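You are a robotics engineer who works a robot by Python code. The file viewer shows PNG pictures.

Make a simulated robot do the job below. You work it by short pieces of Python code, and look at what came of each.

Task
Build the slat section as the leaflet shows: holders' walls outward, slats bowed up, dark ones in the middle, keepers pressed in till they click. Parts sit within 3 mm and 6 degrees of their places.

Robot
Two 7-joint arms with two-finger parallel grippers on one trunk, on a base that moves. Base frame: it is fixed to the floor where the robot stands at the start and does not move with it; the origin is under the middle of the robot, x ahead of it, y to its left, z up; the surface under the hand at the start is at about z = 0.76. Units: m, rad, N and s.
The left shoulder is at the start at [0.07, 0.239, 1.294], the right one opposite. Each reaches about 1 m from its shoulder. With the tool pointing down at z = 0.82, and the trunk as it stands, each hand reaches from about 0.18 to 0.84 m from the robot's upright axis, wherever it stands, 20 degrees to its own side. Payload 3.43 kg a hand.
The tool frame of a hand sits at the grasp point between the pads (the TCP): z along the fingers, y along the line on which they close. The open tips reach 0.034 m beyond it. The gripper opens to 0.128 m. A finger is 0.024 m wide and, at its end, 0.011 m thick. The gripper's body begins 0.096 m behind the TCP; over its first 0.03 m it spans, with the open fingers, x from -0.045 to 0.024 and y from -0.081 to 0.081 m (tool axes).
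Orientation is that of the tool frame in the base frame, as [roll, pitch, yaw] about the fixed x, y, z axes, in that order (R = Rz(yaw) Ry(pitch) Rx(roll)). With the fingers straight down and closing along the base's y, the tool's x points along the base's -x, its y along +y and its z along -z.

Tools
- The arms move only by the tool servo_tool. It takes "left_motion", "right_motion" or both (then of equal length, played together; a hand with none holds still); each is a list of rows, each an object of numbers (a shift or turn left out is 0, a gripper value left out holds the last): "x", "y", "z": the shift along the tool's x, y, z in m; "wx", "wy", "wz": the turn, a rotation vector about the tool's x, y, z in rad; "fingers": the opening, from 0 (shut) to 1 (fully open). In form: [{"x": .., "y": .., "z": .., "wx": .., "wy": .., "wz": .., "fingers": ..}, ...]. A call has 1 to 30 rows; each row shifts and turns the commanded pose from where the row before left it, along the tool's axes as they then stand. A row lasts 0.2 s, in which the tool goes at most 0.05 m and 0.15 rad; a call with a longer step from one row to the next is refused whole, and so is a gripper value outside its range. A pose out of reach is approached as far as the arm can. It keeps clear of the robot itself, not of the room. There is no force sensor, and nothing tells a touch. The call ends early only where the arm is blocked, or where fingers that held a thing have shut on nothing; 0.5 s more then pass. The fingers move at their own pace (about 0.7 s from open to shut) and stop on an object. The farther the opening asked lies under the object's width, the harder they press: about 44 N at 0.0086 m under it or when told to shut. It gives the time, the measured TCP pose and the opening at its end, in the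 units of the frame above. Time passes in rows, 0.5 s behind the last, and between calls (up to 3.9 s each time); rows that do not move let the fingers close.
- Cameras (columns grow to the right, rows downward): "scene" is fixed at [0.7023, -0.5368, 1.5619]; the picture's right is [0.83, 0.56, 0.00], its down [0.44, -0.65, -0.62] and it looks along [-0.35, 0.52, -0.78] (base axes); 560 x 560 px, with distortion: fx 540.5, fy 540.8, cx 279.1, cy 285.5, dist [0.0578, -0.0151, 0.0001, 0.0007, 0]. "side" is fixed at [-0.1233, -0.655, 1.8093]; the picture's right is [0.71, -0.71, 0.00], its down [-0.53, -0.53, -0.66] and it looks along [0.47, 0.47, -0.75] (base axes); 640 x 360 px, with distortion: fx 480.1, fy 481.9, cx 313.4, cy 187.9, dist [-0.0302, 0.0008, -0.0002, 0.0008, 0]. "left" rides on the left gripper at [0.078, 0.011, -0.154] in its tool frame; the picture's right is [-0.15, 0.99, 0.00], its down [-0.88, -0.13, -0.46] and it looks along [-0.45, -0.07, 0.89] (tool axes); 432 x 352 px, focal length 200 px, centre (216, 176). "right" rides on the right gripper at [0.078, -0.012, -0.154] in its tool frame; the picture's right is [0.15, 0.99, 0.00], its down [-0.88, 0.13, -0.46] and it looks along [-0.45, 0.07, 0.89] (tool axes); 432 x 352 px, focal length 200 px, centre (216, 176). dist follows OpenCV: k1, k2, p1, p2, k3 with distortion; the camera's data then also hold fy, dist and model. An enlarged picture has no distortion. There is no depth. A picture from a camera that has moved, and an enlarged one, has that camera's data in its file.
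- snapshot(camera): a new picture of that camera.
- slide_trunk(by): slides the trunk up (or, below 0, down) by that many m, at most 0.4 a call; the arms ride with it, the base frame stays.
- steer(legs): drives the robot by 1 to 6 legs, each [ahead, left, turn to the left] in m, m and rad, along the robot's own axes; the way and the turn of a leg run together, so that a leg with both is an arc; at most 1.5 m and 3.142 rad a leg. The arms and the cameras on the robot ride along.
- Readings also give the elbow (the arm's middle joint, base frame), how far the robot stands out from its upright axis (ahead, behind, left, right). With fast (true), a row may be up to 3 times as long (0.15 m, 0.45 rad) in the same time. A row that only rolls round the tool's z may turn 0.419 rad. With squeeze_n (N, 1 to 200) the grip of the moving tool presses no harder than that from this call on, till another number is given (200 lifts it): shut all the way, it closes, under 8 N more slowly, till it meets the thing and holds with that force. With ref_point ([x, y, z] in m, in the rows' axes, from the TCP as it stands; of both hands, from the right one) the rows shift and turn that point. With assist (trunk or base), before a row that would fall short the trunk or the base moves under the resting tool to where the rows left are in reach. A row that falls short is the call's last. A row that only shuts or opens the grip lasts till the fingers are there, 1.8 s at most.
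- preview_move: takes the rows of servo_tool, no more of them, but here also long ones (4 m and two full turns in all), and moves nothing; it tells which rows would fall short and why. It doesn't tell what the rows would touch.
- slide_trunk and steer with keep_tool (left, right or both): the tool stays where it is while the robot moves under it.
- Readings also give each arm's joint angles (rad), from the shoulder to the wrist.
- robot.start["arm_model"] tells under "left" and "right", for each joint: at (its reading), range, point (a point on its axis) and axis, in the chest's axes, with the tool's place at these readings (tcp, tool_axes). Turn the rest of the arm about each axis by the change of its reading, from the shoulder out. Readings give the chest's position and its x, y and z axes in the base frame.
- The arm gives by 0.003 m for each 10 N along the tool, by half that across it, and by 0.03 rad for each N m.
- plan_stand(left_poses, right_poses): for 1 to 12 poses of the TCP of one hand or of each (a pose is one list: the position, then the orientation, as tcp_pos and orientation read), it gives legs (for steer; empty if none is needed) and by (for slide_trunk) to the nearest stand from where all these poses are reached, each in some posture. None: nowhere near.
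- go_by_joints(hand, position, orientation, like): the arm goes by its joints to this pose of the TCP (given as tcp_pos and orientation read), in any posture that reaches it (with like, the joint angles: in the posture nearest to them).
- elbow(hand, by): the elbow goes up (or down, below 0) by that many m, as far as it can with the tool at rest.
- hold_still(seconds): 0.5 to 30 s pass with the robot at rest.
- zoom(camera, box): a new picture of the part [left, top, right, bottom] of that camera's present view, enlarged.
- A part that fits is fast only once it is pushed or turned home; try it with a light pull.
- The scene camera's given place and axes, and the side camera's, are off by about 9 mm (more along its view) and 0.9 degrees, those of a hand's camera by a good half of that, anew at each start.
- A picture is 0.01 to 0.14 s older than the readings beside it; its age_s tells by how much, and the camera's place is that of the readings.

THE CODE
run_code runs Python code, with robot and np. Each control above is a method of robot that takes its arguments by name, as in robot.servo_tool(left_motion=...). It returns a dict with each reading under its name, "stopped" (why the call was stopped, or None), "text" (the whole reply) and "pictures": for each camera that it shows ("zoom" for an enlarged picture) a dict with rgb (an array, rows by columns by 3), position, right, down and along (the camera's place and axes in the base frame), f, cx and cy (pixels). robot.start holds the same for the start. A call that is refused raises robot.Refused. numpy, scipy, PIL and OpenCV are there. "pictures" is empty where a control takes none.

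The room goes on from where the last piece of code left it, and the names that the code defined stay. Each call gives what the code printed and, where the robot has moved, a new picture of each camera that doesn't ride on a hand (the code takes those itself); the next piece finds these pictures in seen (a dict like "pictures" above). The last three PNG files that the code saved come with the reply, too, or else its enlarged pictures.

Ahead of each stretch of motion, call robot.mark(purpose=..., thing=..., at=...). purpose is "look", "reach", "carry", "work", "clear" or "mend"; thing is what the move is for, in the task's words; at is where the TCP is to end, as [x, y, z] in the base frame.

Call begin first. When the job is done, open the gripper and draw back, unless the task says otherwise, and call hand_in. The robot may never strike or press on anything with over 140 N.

Request:
begin()

```text
The code runs in /workdir/runs/start0.
clock: 0.0
left_tcp_pos: [0.7532, 0.239, 1.0232]
left_orientation: [3.141, 0.0, 3.141]
left_grip_width: 0.1279
left_joint angles: [1.119, 0.309, -0.613, 1.159, 0.768, -2.021, 0.436]
left_elbow: [0.4554, 0.3537, 1.136]
right_tcp_pos: [0.4945, -0.168, 1.0181]
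right_orientation: [3.14, 0.0, 3.142]
right_grip_width: 0.1277
right_joint angles: [1.344, 0.71, -1.393, 2.159, -1.702, 1.689, -1.717]
right_elbow: [0.4081, -0.4957, 1.2231]
trunk travel left (down, up): [-0.774, 0.166]
robot x, y, heading: [0.0026, -0.0008, 0.002]
stands out: [0.809, 0.299, 0.435, 0.569]
chest position: [0.0062, 0.0005, 1.2941]
chest axes: [[1.0, 0.0, -0.0047], [0.0, 1.0, 0.0003], [0.0047, -0.0003, 1.0]]
at 0 s; pictures: scene, side
```

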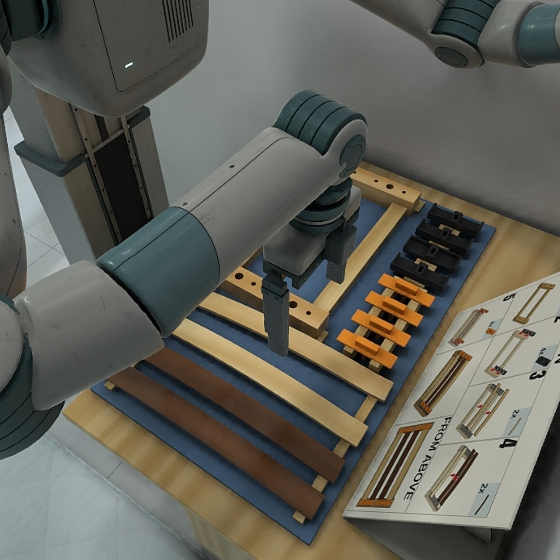

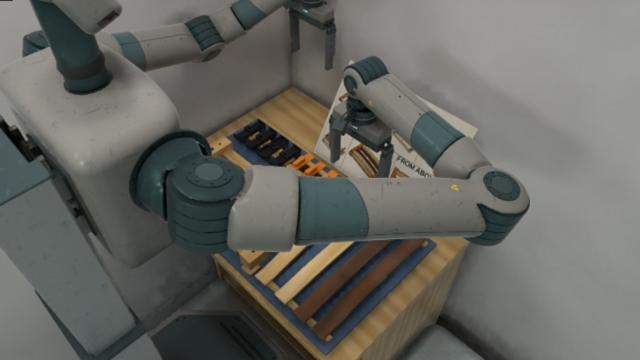

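```python
from PIL import Image
import cv2
print(robot.start.keys())
print(robot.start['arm_model'])
def save(p,name,scale=1):
    im=Image.fromarray(p['rgb'] if isinstance(p,dict) else p)
    if scale!=1: im=im.resize((int(im.width*scale),int(im.height*scale)),Image.LANCZOS)
    im.save(name)
r=robot.zoom(camera='scene',box=[340,270,560,540]); save(r['pictures']['zoom'],'a.png',1.5); print(r['text'], r['pictures']['zoom']['rgb'].shape)
r=robot.snapshot(camera='left'); L0=r['pictures']['left']; save(L0,'b.png',2)
r=robot.snapshot(camera='right'); R0=r['pictures']['right']; save(R0,'c.png',2)
print({k:v for k,v in R0.items() if k!='rgb'})
```

```text
dict_keys(['stopped', 'text', 'clock', 'left_tcp_pos', 'left_orientation', 'left_grip_width', 'left_joint angles', 'left_elbow', 'right_tcp_pos', 'right_orientation', 'right_grip_width', 'right_joint angles', 'right_elbow', 'trunk travel left (down, up)', 'robot x, y, heading', 'stands out', 'chest position', 'chest axes', 'pictures', 'arm_model'])
{'left': {'at': [1.11911, 0.30823, -0.61313, 1.15907, 0.76829, -2.02092, 0.43668], 'range': [[-1.15192, 2.96706], [-0.40143, 2.56563], [-2.56563, 2.56563], [0.03491, 2.51327], [-2.86234, 2.86234], [-2.00713, 2.00713], [-3.00197, 3.00197]], 'point': [[0.064, 0.1636, 0.0006], [0.064, 0.2398, 0.0006], [0.1744, 0.2788, -0.0524], [0.4488, 0.3518, -0.1543], [0.5553, 0.327, -0.1277], [0.7412, 0.2398, -0.0265], [0.7416, 0.2398, -0.0815]], 'axis': [[0.0, -1.0, 0.0003], [0.4323, 0.0002, 0.9017], [-0.8592, -0.3033, 0.412], [-0.0251, -0.7795, -0.6259], [-0.8122, 0.381, -0.4419], [-0.4231, -0.9061, -0.0035], [-0.0083, 0.0, 1.0]], 'slides': [False, False, False, False, False, False, False], 'tcp': [0.7431, 0.2398, -0.2625], 'tool_axes': [[-1.0, 0.0001, -0.0083], [0.0001, 1.0, 0.0], [0.0083, 0.0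, -1.0]]}, 'right': {'at': [1.34408, 0.7107, -1.3926, 2.1581, -1.70152, 1.68878, -1.71688], 'range': [[-1.15192, 2.96706], [-0.40143, 2.56563], [-2.56563, 2.56563], [0.03491, 2.51327], [-2.86234, 2.86234], [-2.00713, 2.00713], [-3.00197, 3.00197]], 'point': [[0.064, -0.1629, 0.0007], [0.064, -0.2391, 0.0007], [0.159, -0.3229, -0.0207], [0.4024, -0.4943, -0.0697], [0.4501, -0.3927, -0.0609], [0.4831, -0.1678, -0.0338], [0.4835, -0.1678, -0.0888]], 'axis': [[0.0, -1.0, 0.0003], [-0.2203, -0.0003, -0.9754], [0.7393, -0.6524, -0.1668], [0.1039, -0.1341, 0.9855], [0.1442, 0.9824, 0.1185], [-0.9892, 0.1462, -0.0081], [0.0081, -0.0004, -1.0]], 'slides': [False, False, False, False, False, False, False], 'tcp': [0.485, -0.1679, -0.2698], 'tool_axes': [[-1.0, 0.0006, -0.0081], [0.0006, 1.0, -0.0004], [0.0081, -0.0004, -1.0]]}}
2.10 times; it has an f, cx and cy of its own (560, 560, 3)
{'position': array([ 0.4167, -0.1791,  1.172 ]), 'right': array([-1.453e-01,  9.894e-01, -6.000e-04]), 'down': array([0.8807, 0.1297, 0.4556]), 'along': array([ 0.4509,  0.0656, -0.8902]), 'f': 199.9, 'cx': 216.0, 'cy': 176.0, 'age_s': 0.021}
at 0 s; pictures: a.png, b.png, c.png
```

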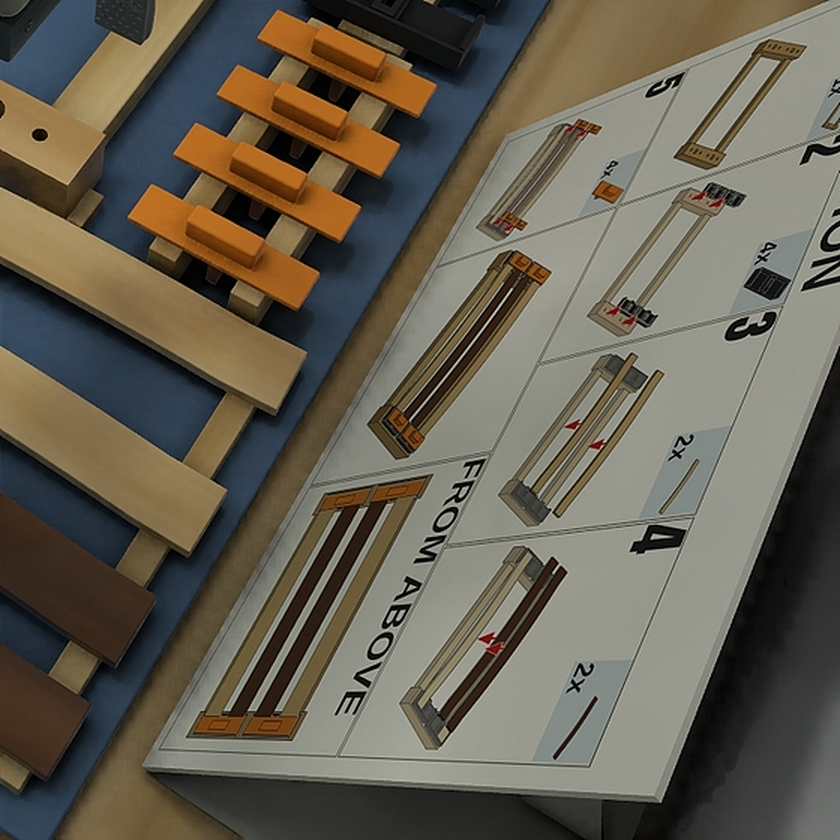

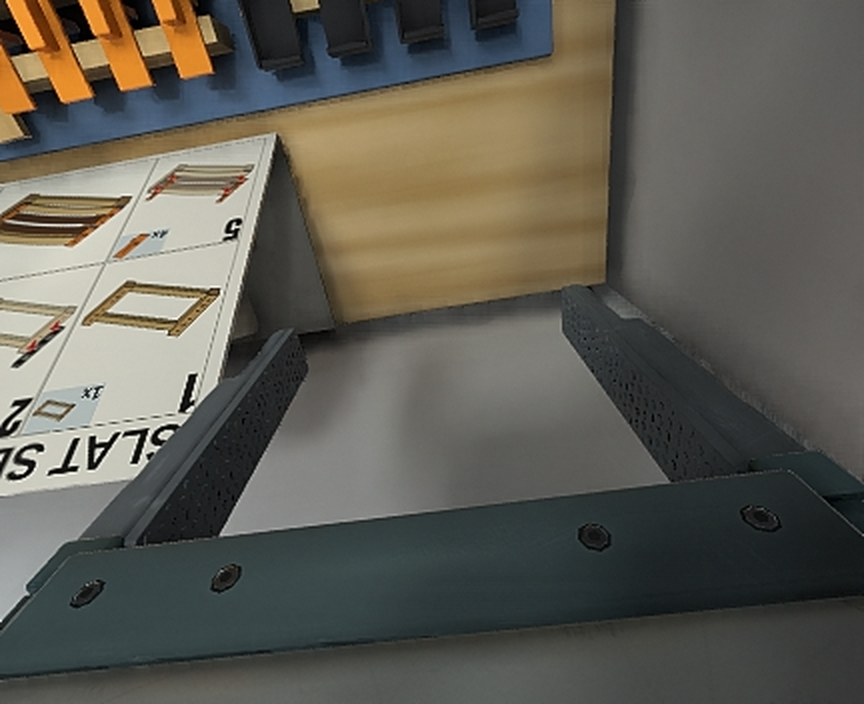

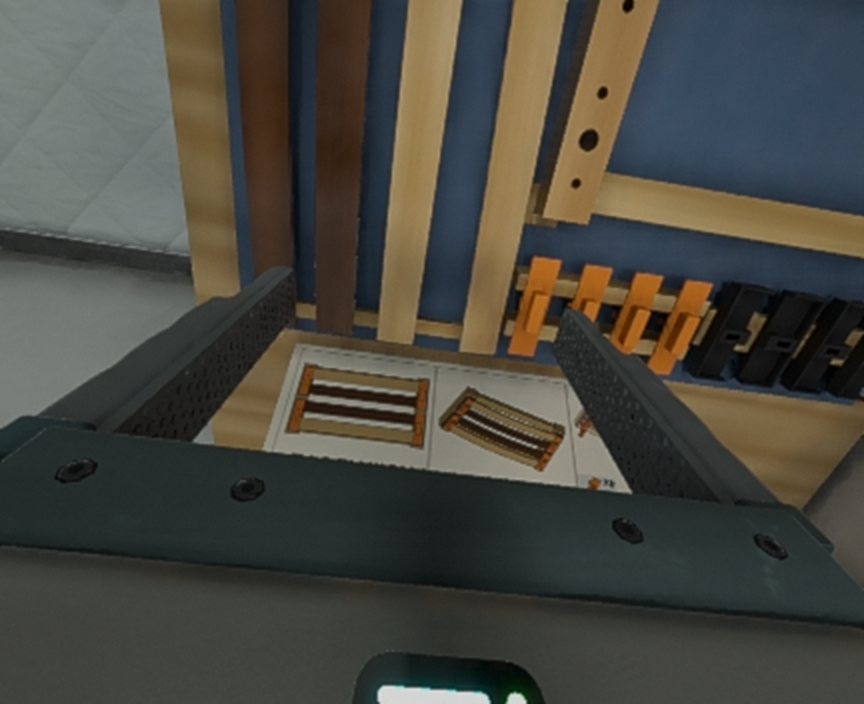

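```python
def zoom(cam,box,name=None,scale=1.5,rot=0):
    r=robot.zoom(camera=cam,box=[int(b) for b in box]); p=r['pictures']['zoom']
    if name:
        im=Image.fromarray(p['rgb']); 
        im=im.resize((int(im.width*scale),int(im.height*scale)),Image.LANCZOS)
        if rot: im=im.rotate(rot,Image.BICUBIC,expand=True)
        im.save(name)
    return p
zoom('scene',[470,310,560,400],'a.png',1.5,rot=60)
zoom('scene',[435,285,525,375],'b.png',1.5,rot=60)
zoom('scene',[400,335,490,425],'c.png',1.5,rot=60);
```

```text
at 0 s; pictures: a.png, b.png, c.png
```

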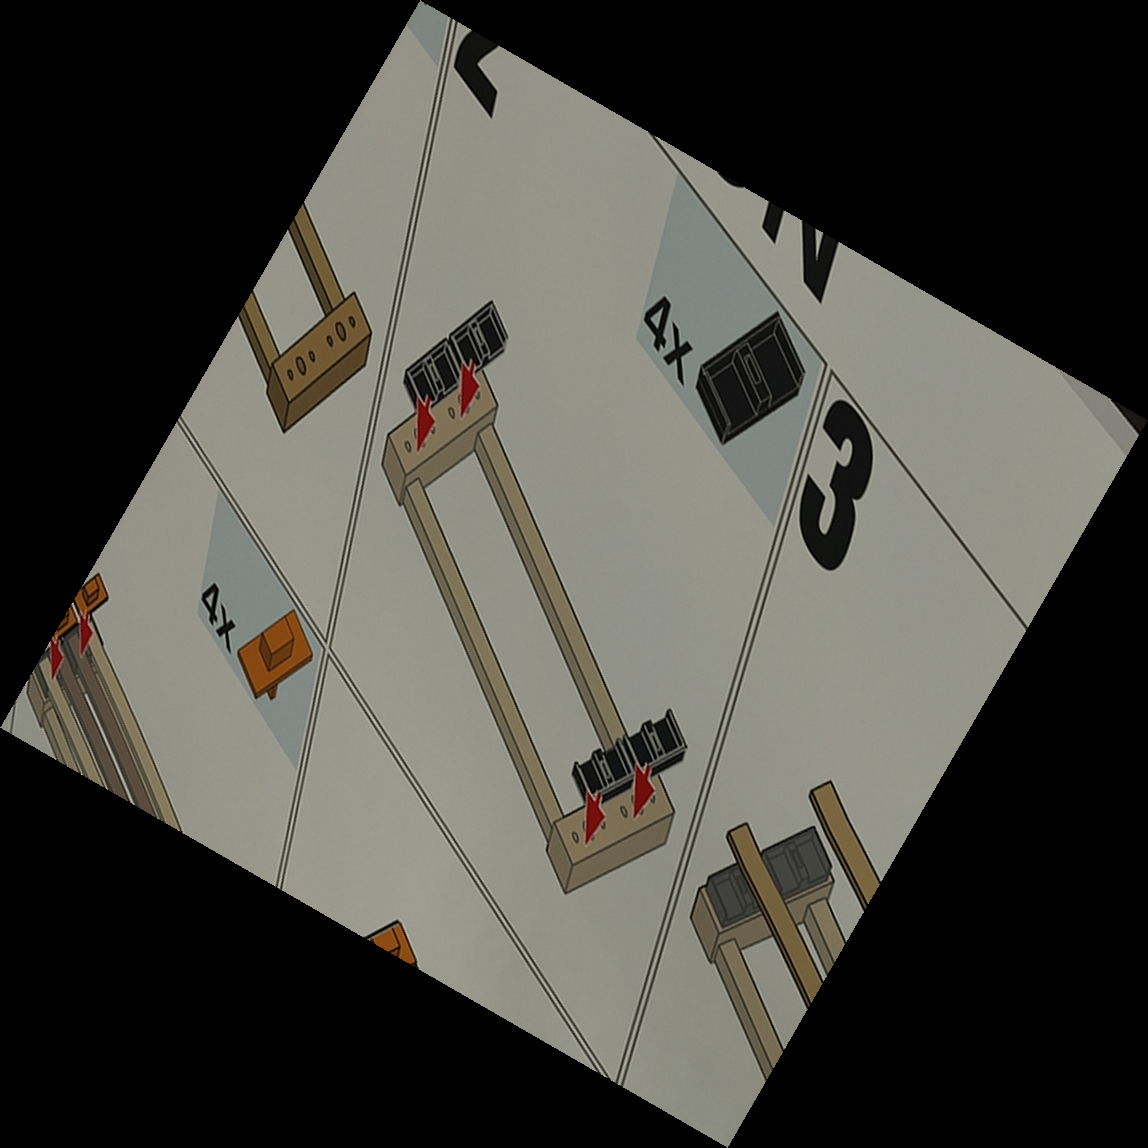

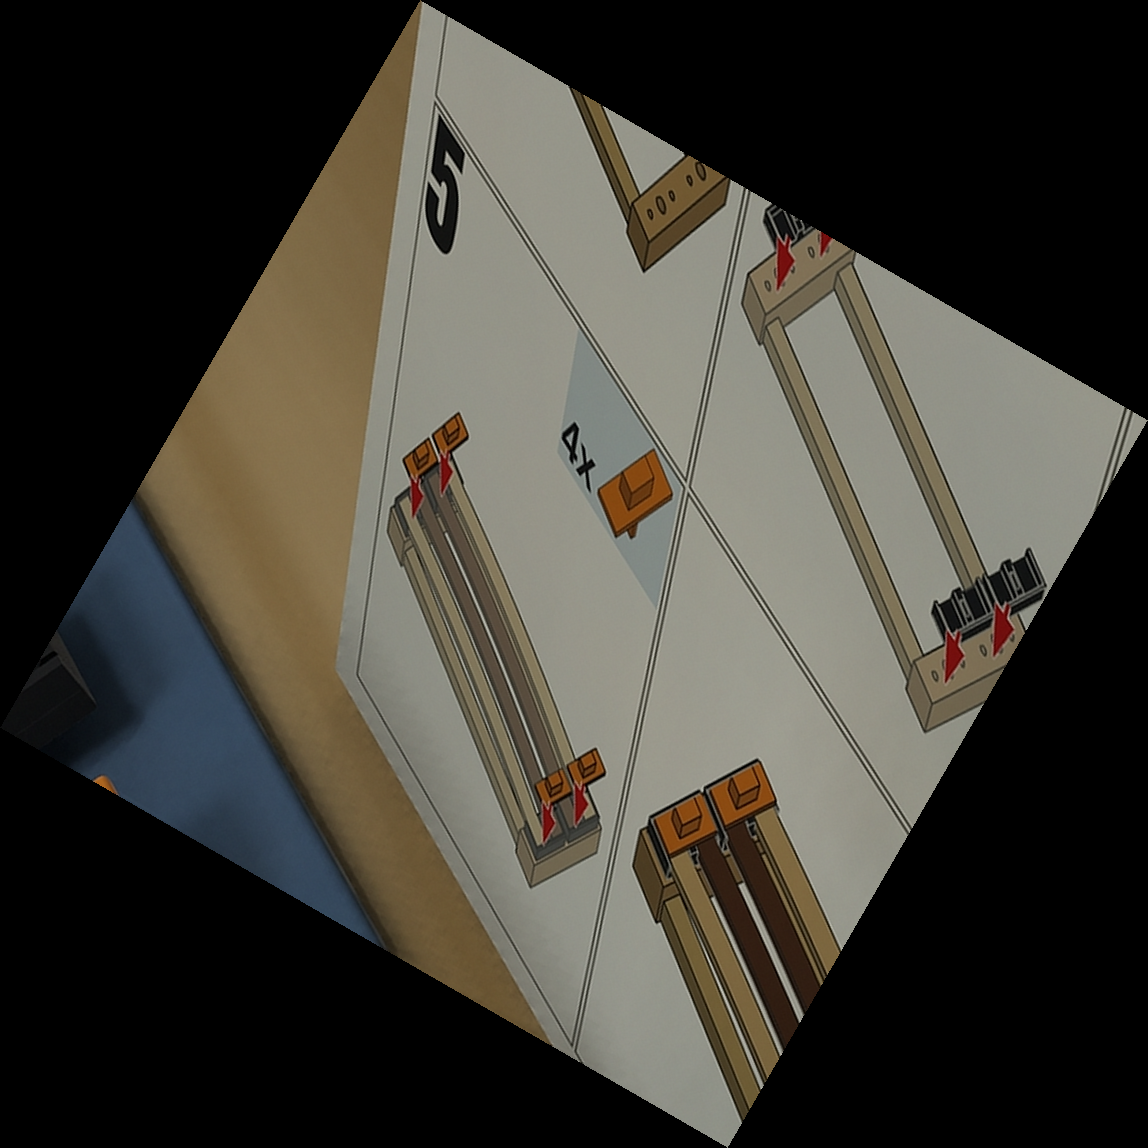

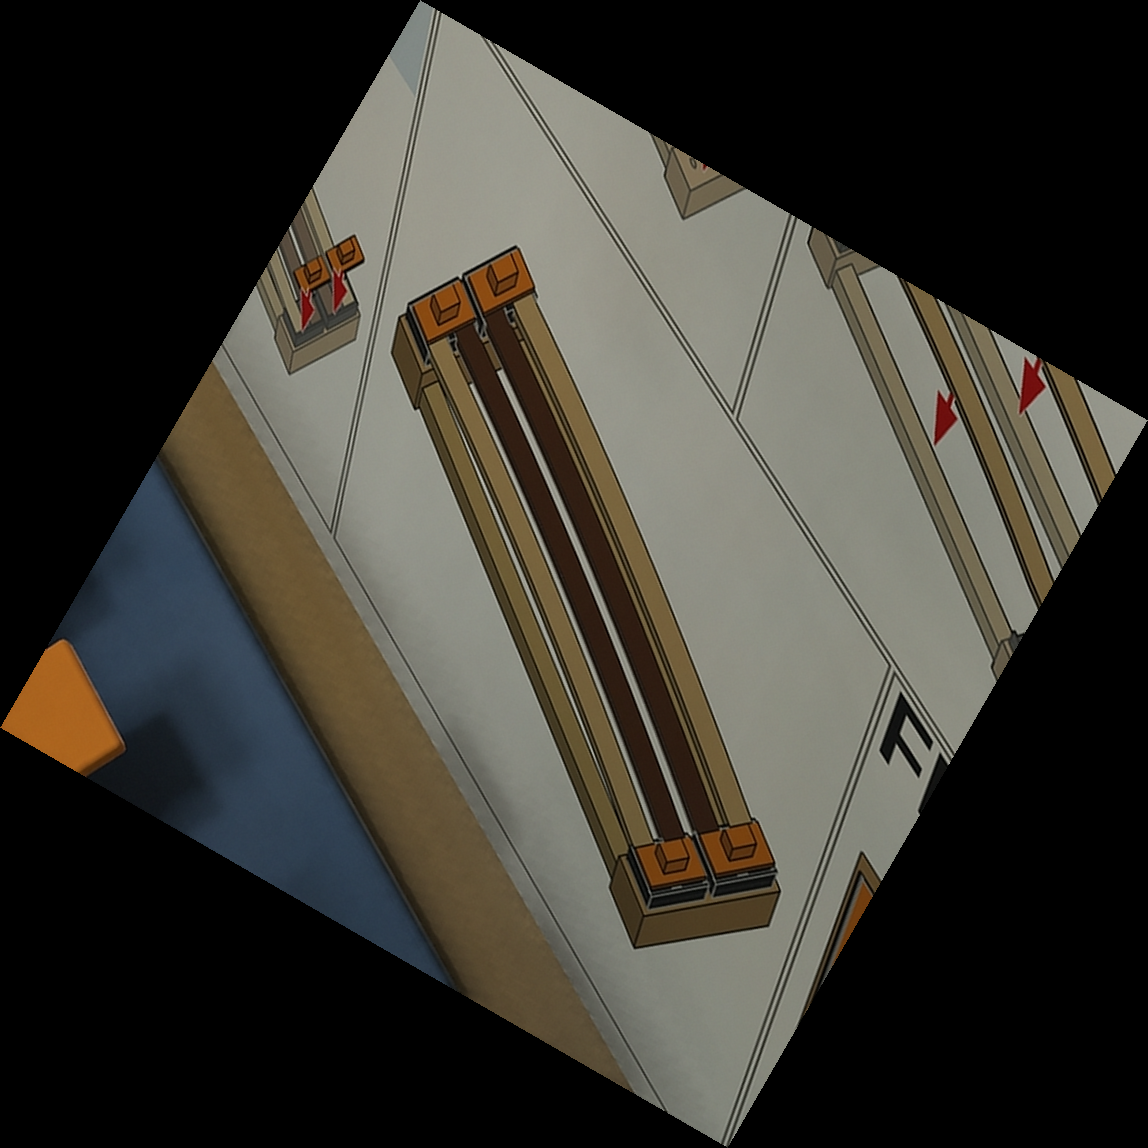

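```python
zoom('scene',[385,195,490,300],'a.png',1.7)
zoom('scene',[330,265,440,375],'b.png',1.7)
zoom('scene',[340,150,440,250],'c.png',1.7);
```

```text
at 0 s; pictures: a.png, b.png, c.png
```

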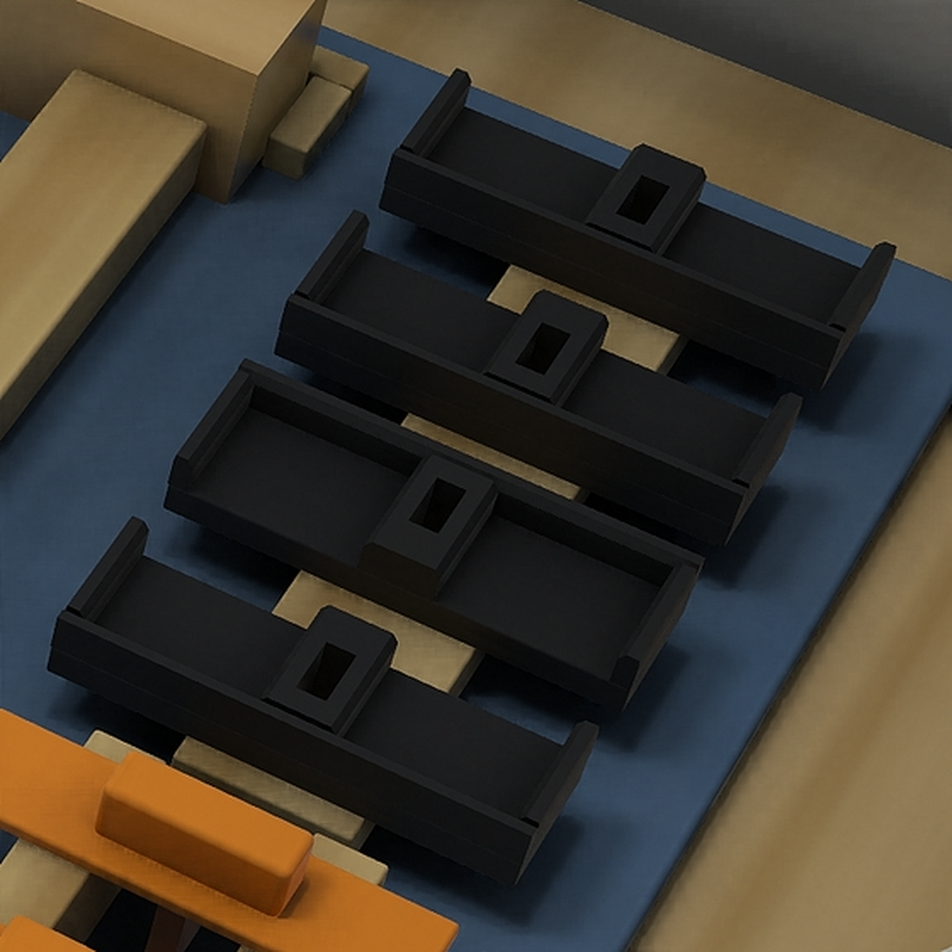

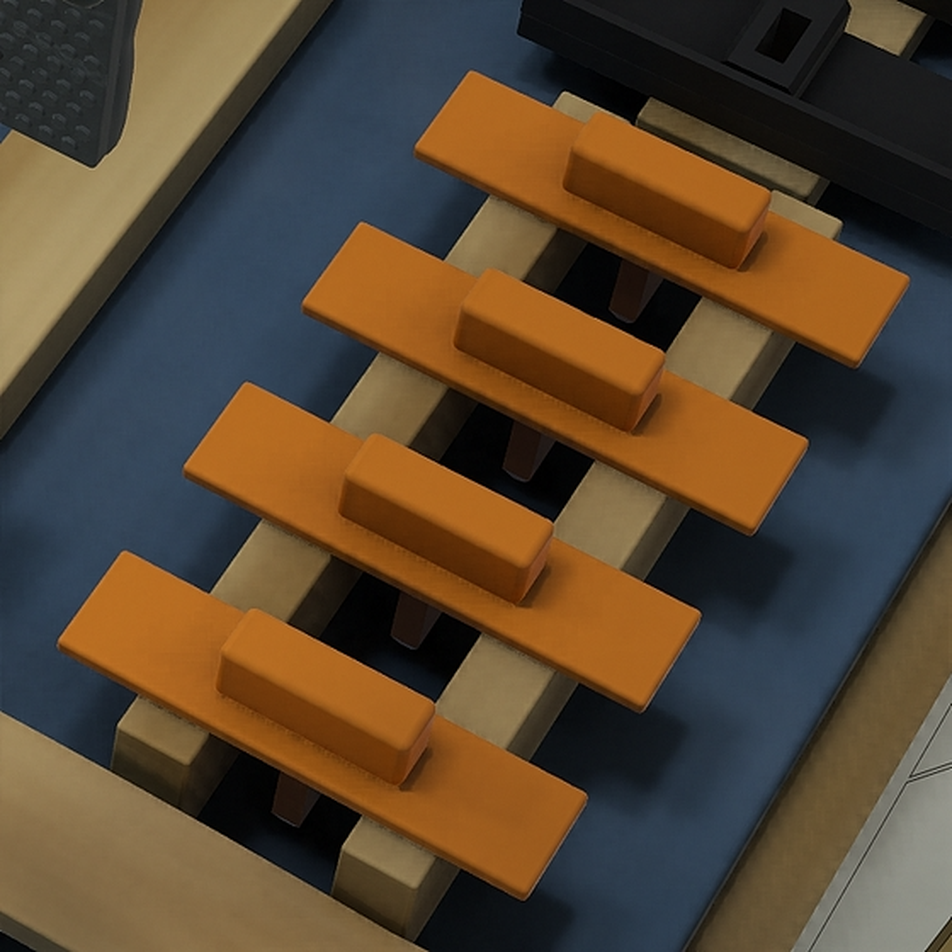

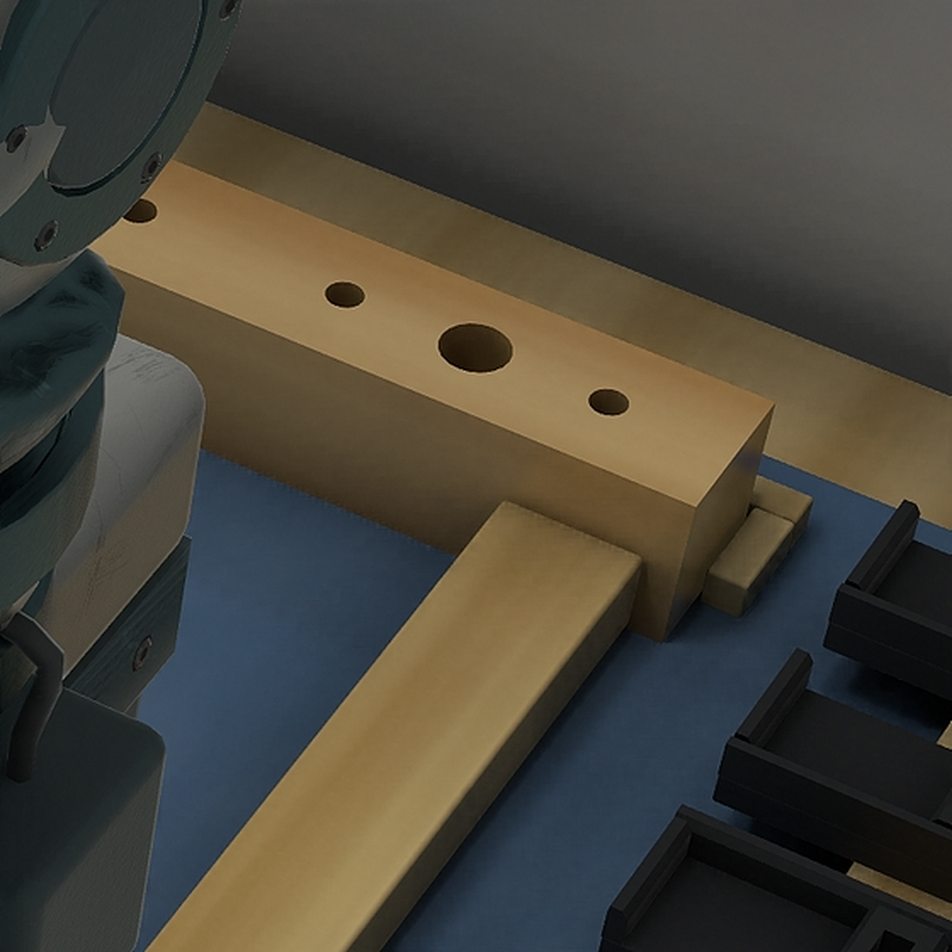

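```python
zoom('scene',[80,240,400,560],'a.png',2)
zoom('side',[200,210,460,356],'b.png',2)
zoom('side',[190,100,350,190],'c.png',2);
```

```text
at 0 s; pictures: a.png, b.png, c.png
```

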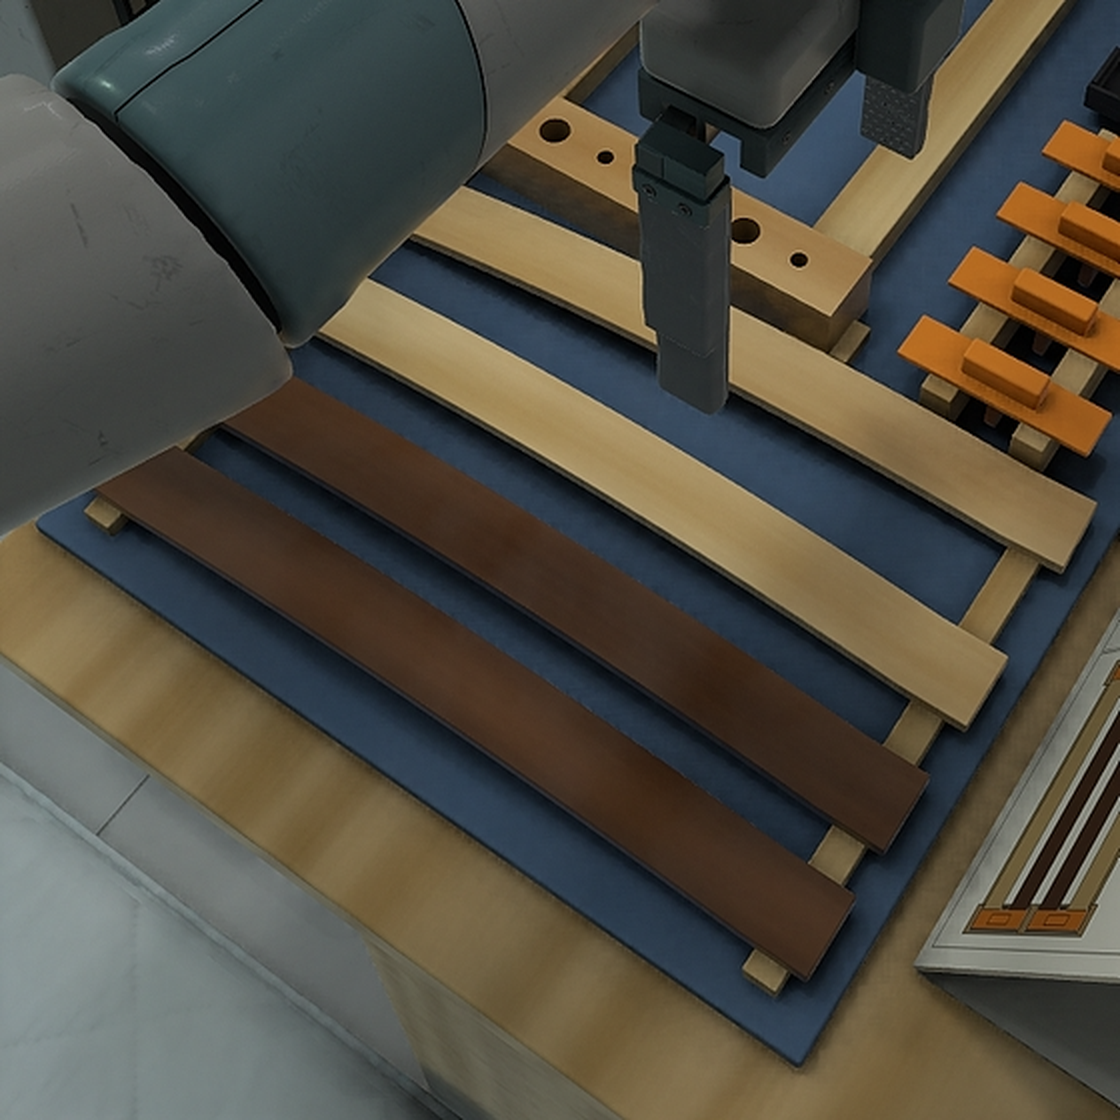

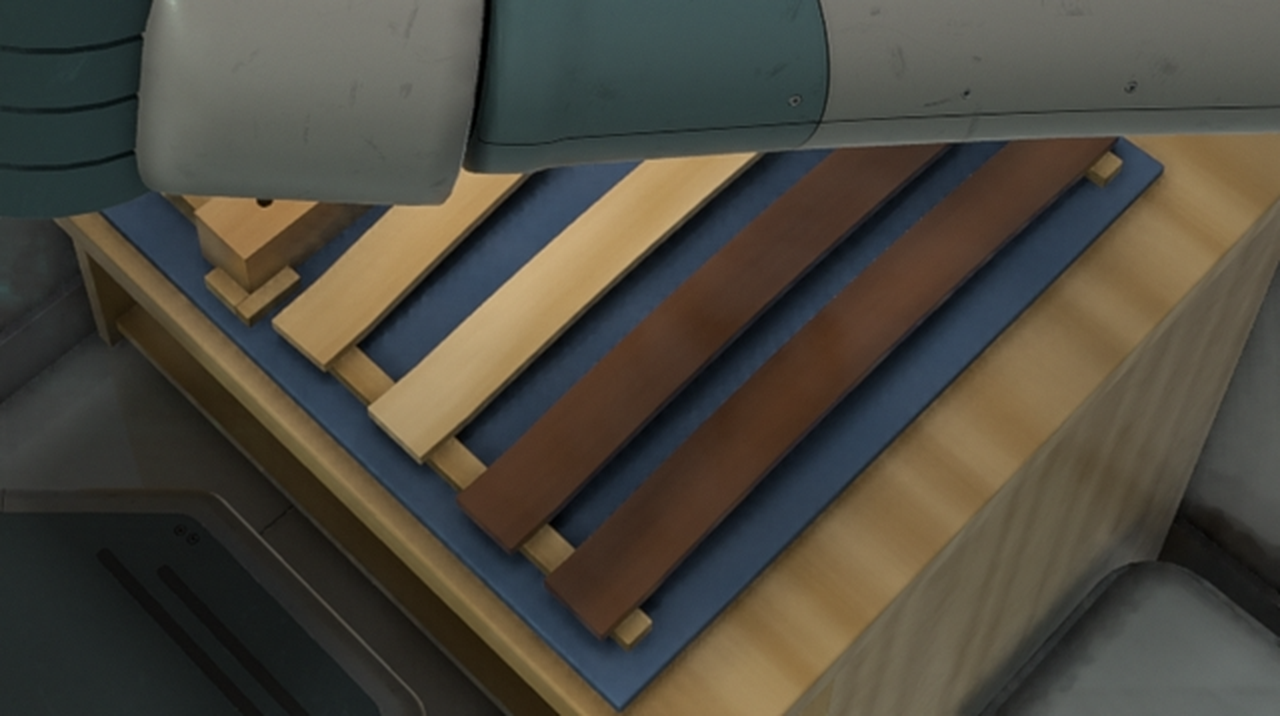

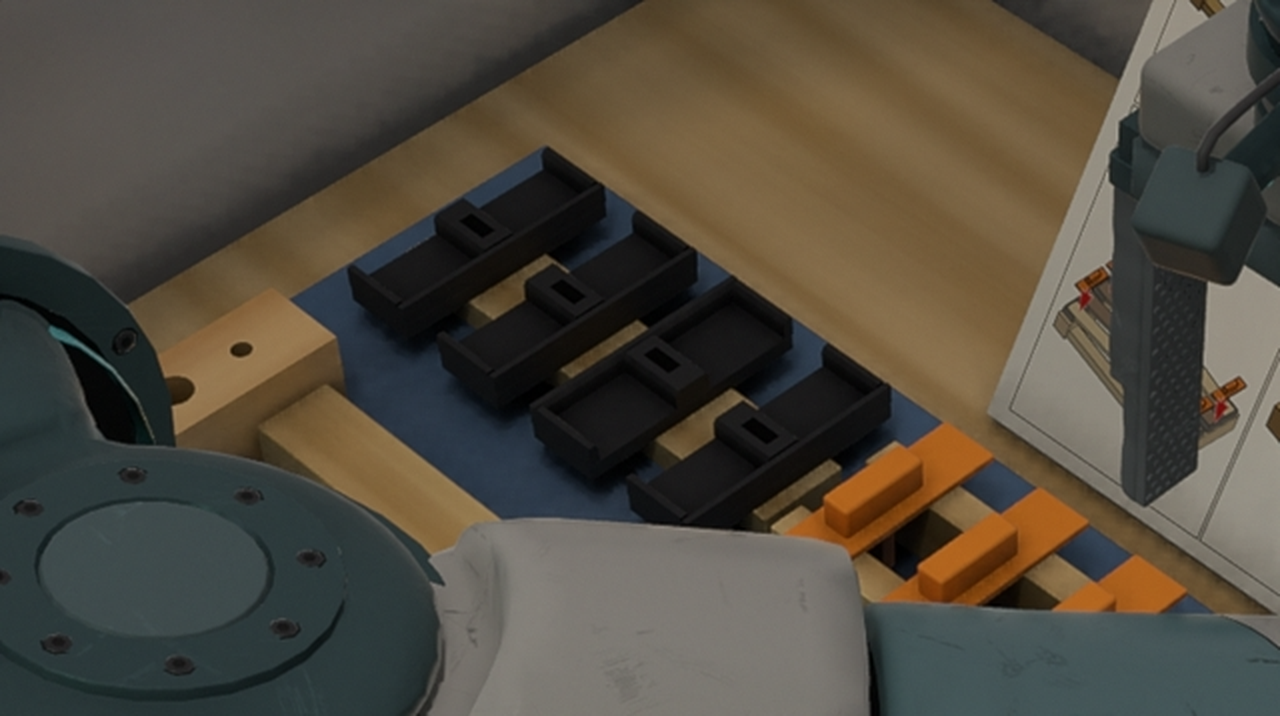

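```python
def meta(p): return {k:(np.round(v,4) if isinstance(v,np.ndarray) else v) for k,v in p.items() if k!='rgb'}
p=zoom('right',[250,0,432,200],'a.png',2); print(meta(p),p['rgb'].shape)
p=zoom('scene',[340,150,440,250]); print(meta(p),p['rgb'].shape)
print(meta(robot.start['pictures']['scene']))
p=zoom('left',[100,0,280,100],'b.png',2); print(meta(p),p['rgb'].shape)
import time
t=time.time(); p=zoom('right',[250,0,322,58],'c.png',2); print(meta(p),p['rgb'].shape,time.time()-t)
```

```text
{'position': array([ 0.4167, -0.1791,  1.172 ]), 'right': array([-1.453e-01,  9.894e-01, -6.000e-04]), 'down': array([0.8807, 0.1297, 0.4556]), 'along': array([ 0.4509,  0.0656, -0.8902]), 'f': 351.9, 'cx': 51.8, 'cy': 309.8, 'age_s': 0.021} (352, 432, 3)
{'position': array([ 0.7023, -0.5368,  1.5619]), 'right': array([0.8277, 0.5612, 0.    ]), 'down': array([ 0.4392, -0.6478, -0.6224]), 'along': array([-0.3493,  0.5152, -0.7827]), 'f': 3040.8, 'cx': -340.6, 'cy': 758.6, 'age_s': 0.082} (560, 560, 3)
{'position': array([ 0.7023, -0.5368,  1.5619]), 'right': array([0.8277, 0.5612, 0.    ]), 'down': array([ 0.4392, -0.6478, -0.6224]), 'along': array([-0.3493,  0.5152, -0.7827]), 'f': 540.5, 'cx': 279.1, 'cy': 285.5, 'fy': 540.8, 'dist': array([ 0.0578, -0.0151,  0.0001,  0.0007,  0.    ]), 'model': 'radial', 'age_s': 0.082}
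{'position': array([0.6755, 0.2519, 1.1781]), 'right': array([0.1465, 0.9892, 0.    ]), 'down': array([ 0.8809, -0.1305,  0.455 ]), 'along': array([ 0.4501, -0.0667, -0.8905]), 'f': 479.8, 'cx': 278.4, 'cy': 422.4, 'age_s': 0.02} (352, 432, 3)
{'position': array([ 0.4167, -0.1791,  1.172 ]), 'right': array([-1.453e-01,  9.894e-01, -6.000e-04]), 'down': array([0.8807, 0.1297, 0.4556]), 'along': array([ 0.4509,  0.0656, -0.8902]), 'f': 1199.5, 'cx': -204.0, 'cy': 1056.0, 'age_s': 0.021} (352, 432, 3) 0.4720954895019531
at 0 s; pictures: a.png, b.png, c.png
```

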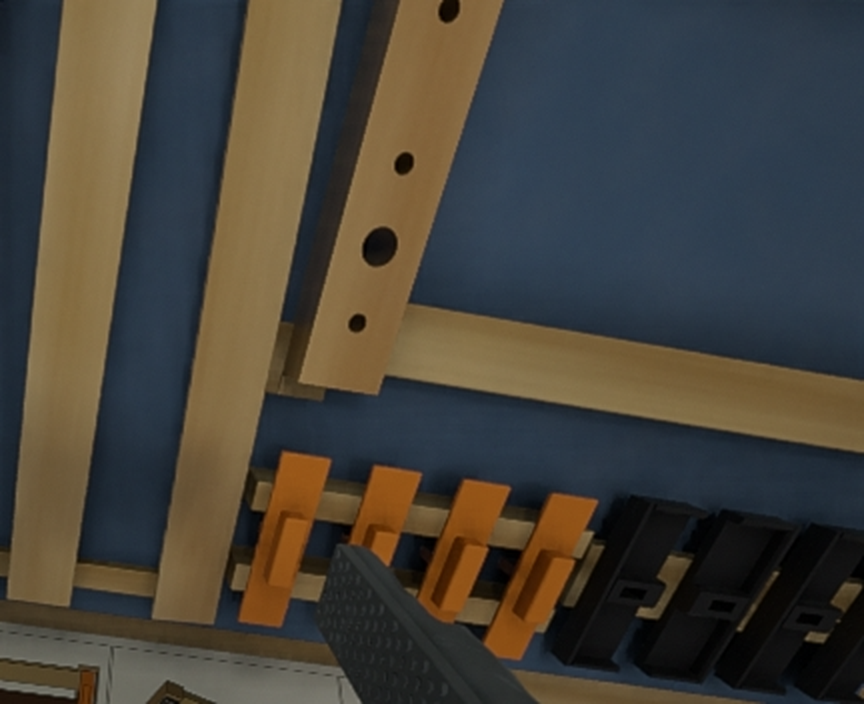

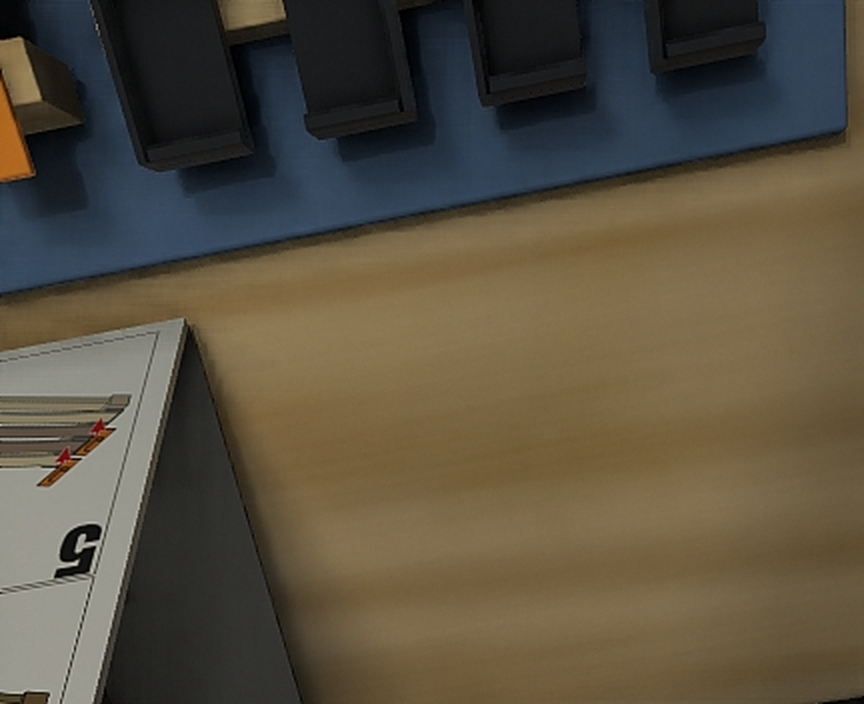

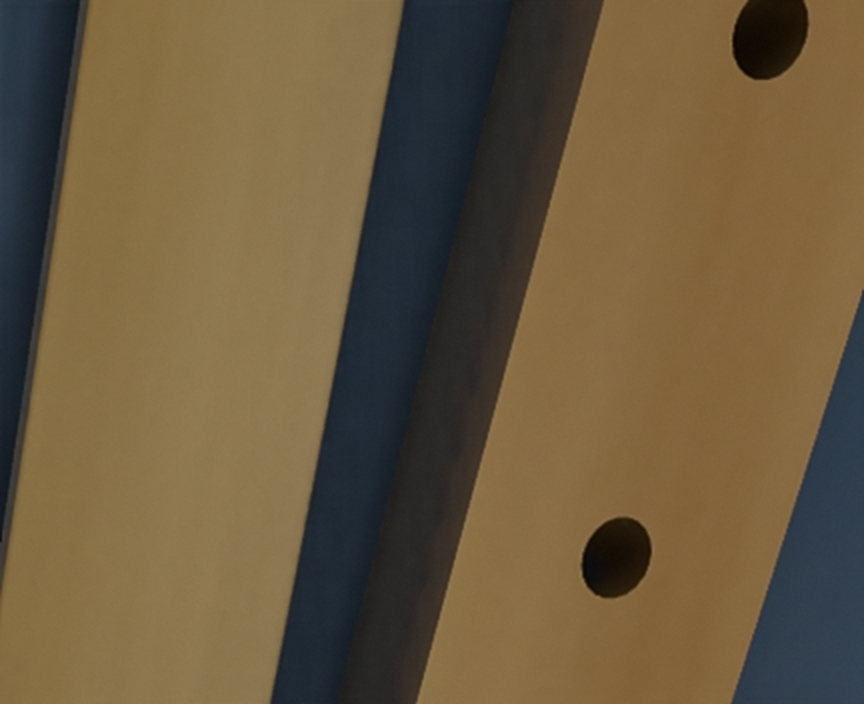

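```python
from scipy.spatial.transform import Rotation as Rot
from scipy.optimize import least_squares
SZ={'scene':(560,560),'side':(640,360),'left':(432,352),'right':(432,352)}
F0={'scene':(540.5,279.1,285.5),'side':(480.1,313.4,187.9),'left':(199.92,216,176),'right':(199.92,216,176)}
def mosaic(cam,box,k=4):
    W,H=SZ[cam]; f,cx,cy=F0[cam]
    tw,th=int(np.ceil(W/k)),int(np.ceil(H/k))
    x0,y0,x1,y1=[int(b) for b in box]
    out=np.zeros((int((y1-y0)*k),int((x1-x0)*k),3),np.uint8)
    Fm,Cx,Cy=f*k,(cx-x0)*k,(cy-y0)*k
    mg=6 if cam in('scene','side') else 2
    nx=max(1,int(np.ceil((x1-x0-mg)/(tw-mg)))); ny=max(1,int(np.ceil((y1-y0-mg)/(th-mg))))
    for yy in np.linspace(y0,max(y0,y1-th),ny):
        for xx in np.linspace(x0,max(x0,x1-tw),nx):
            xx=int(min(round(xx),W-tw)); yy=int(min(round(yy),H-th))
            r=robot.zoom(camera=cam,box=[xx,yy,xx+tw,yy+th]); p=r['pictures']['zoom']
            s=Fm/p['f']
            M=np.array([[s,0,Cx-s*p['cx']+0.5*s-0.5],[0,s,Cy-s*p['cy']+0.5*s-0.5]])
            w=cv2.warpAffine(p['rgb'],M,out.shape[1::-1],flags=cv2.INTER_CUBIC,borderMode=cv2.BORDER_REPLICATE)
            m=cv2.warpAffine(np.ones(p['rgb'].shape[:2],np.uint8),M,out.shape[1::-1],flags=cv2.INTER_NEAREST)
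            out[m>0]=w[m>0]
    q=dict(p); q.update(rgb=out,f=Fm,cx=Cx,cy=Cy,cam=cam)
    return q
t=time.time()
MS=mosaic('scene',[60,150,510,560],5); print(time.time()-t)
MR=mosaic('right',[100,0,432,210],5); print(time.time()-t)
save(MR,'a.png')
```

```text
17.799362421035767
24.576958894729614
at 0 s; pictures: a.png
```

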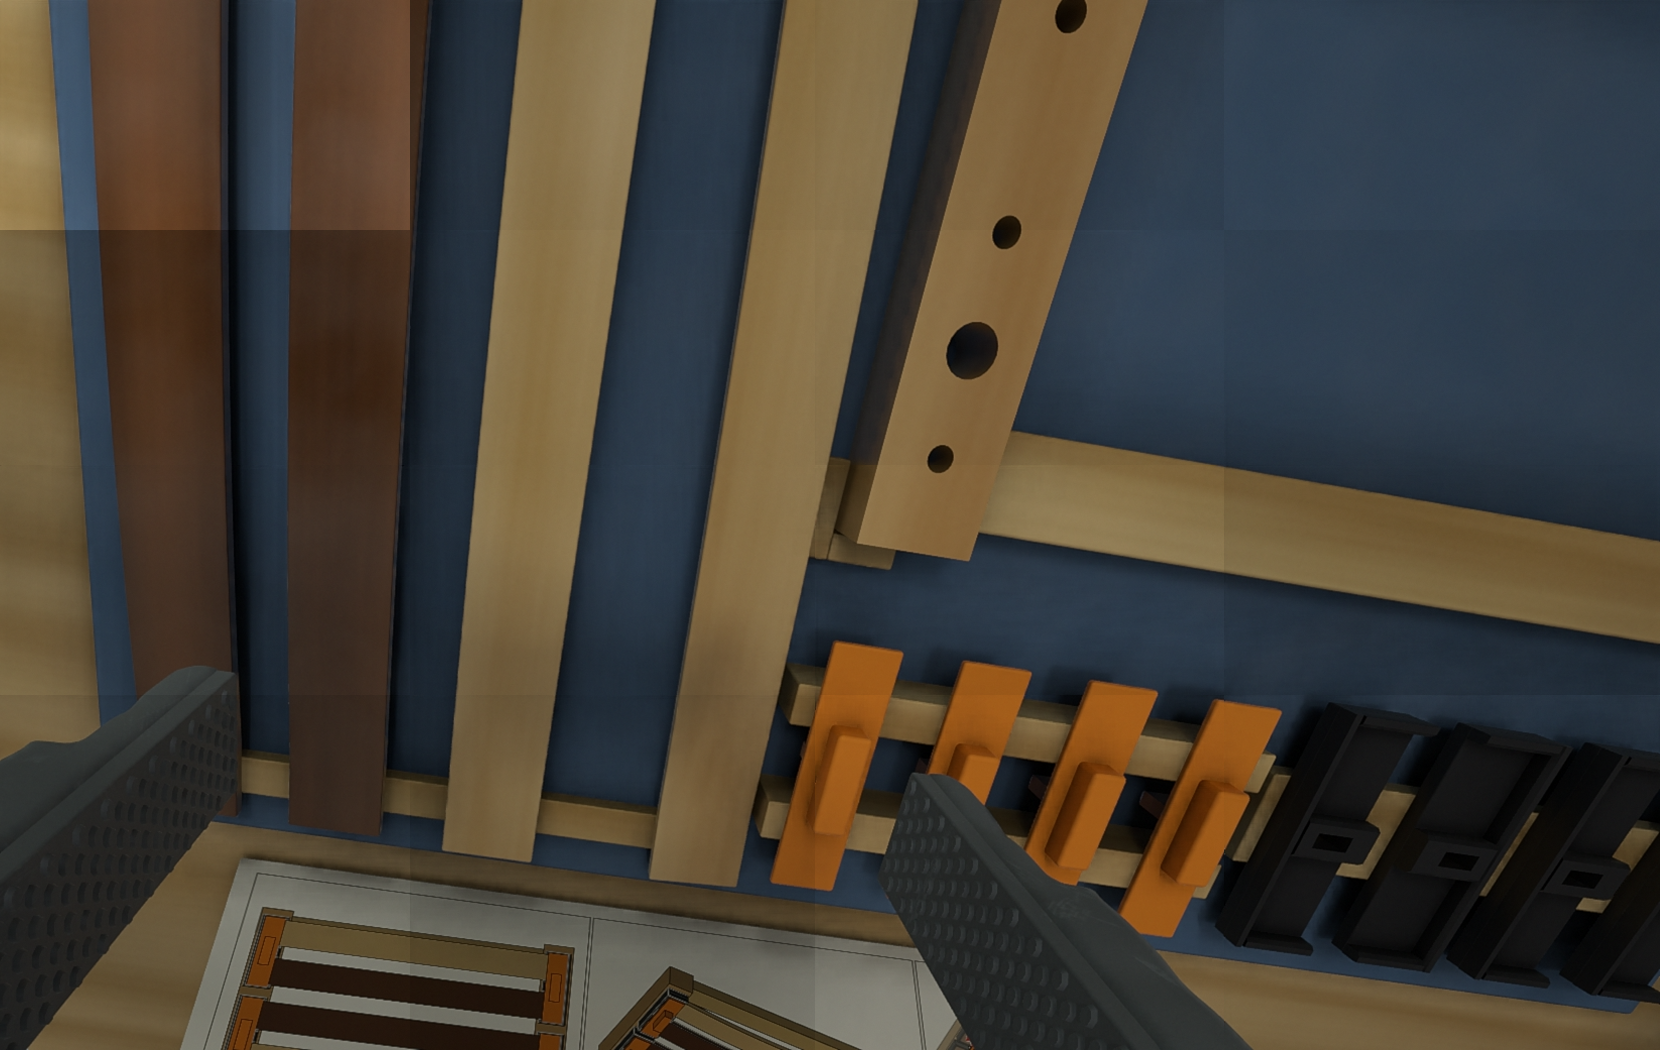

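```python
ML=mosaic('left',[0,0,320,90],5)
MD=mosaic('side',[190,100,450,360],5)
save(ML,'a.png'); save(MD,'b.png')
```

```text
at 0 s; pictures: a.png, b.png
```

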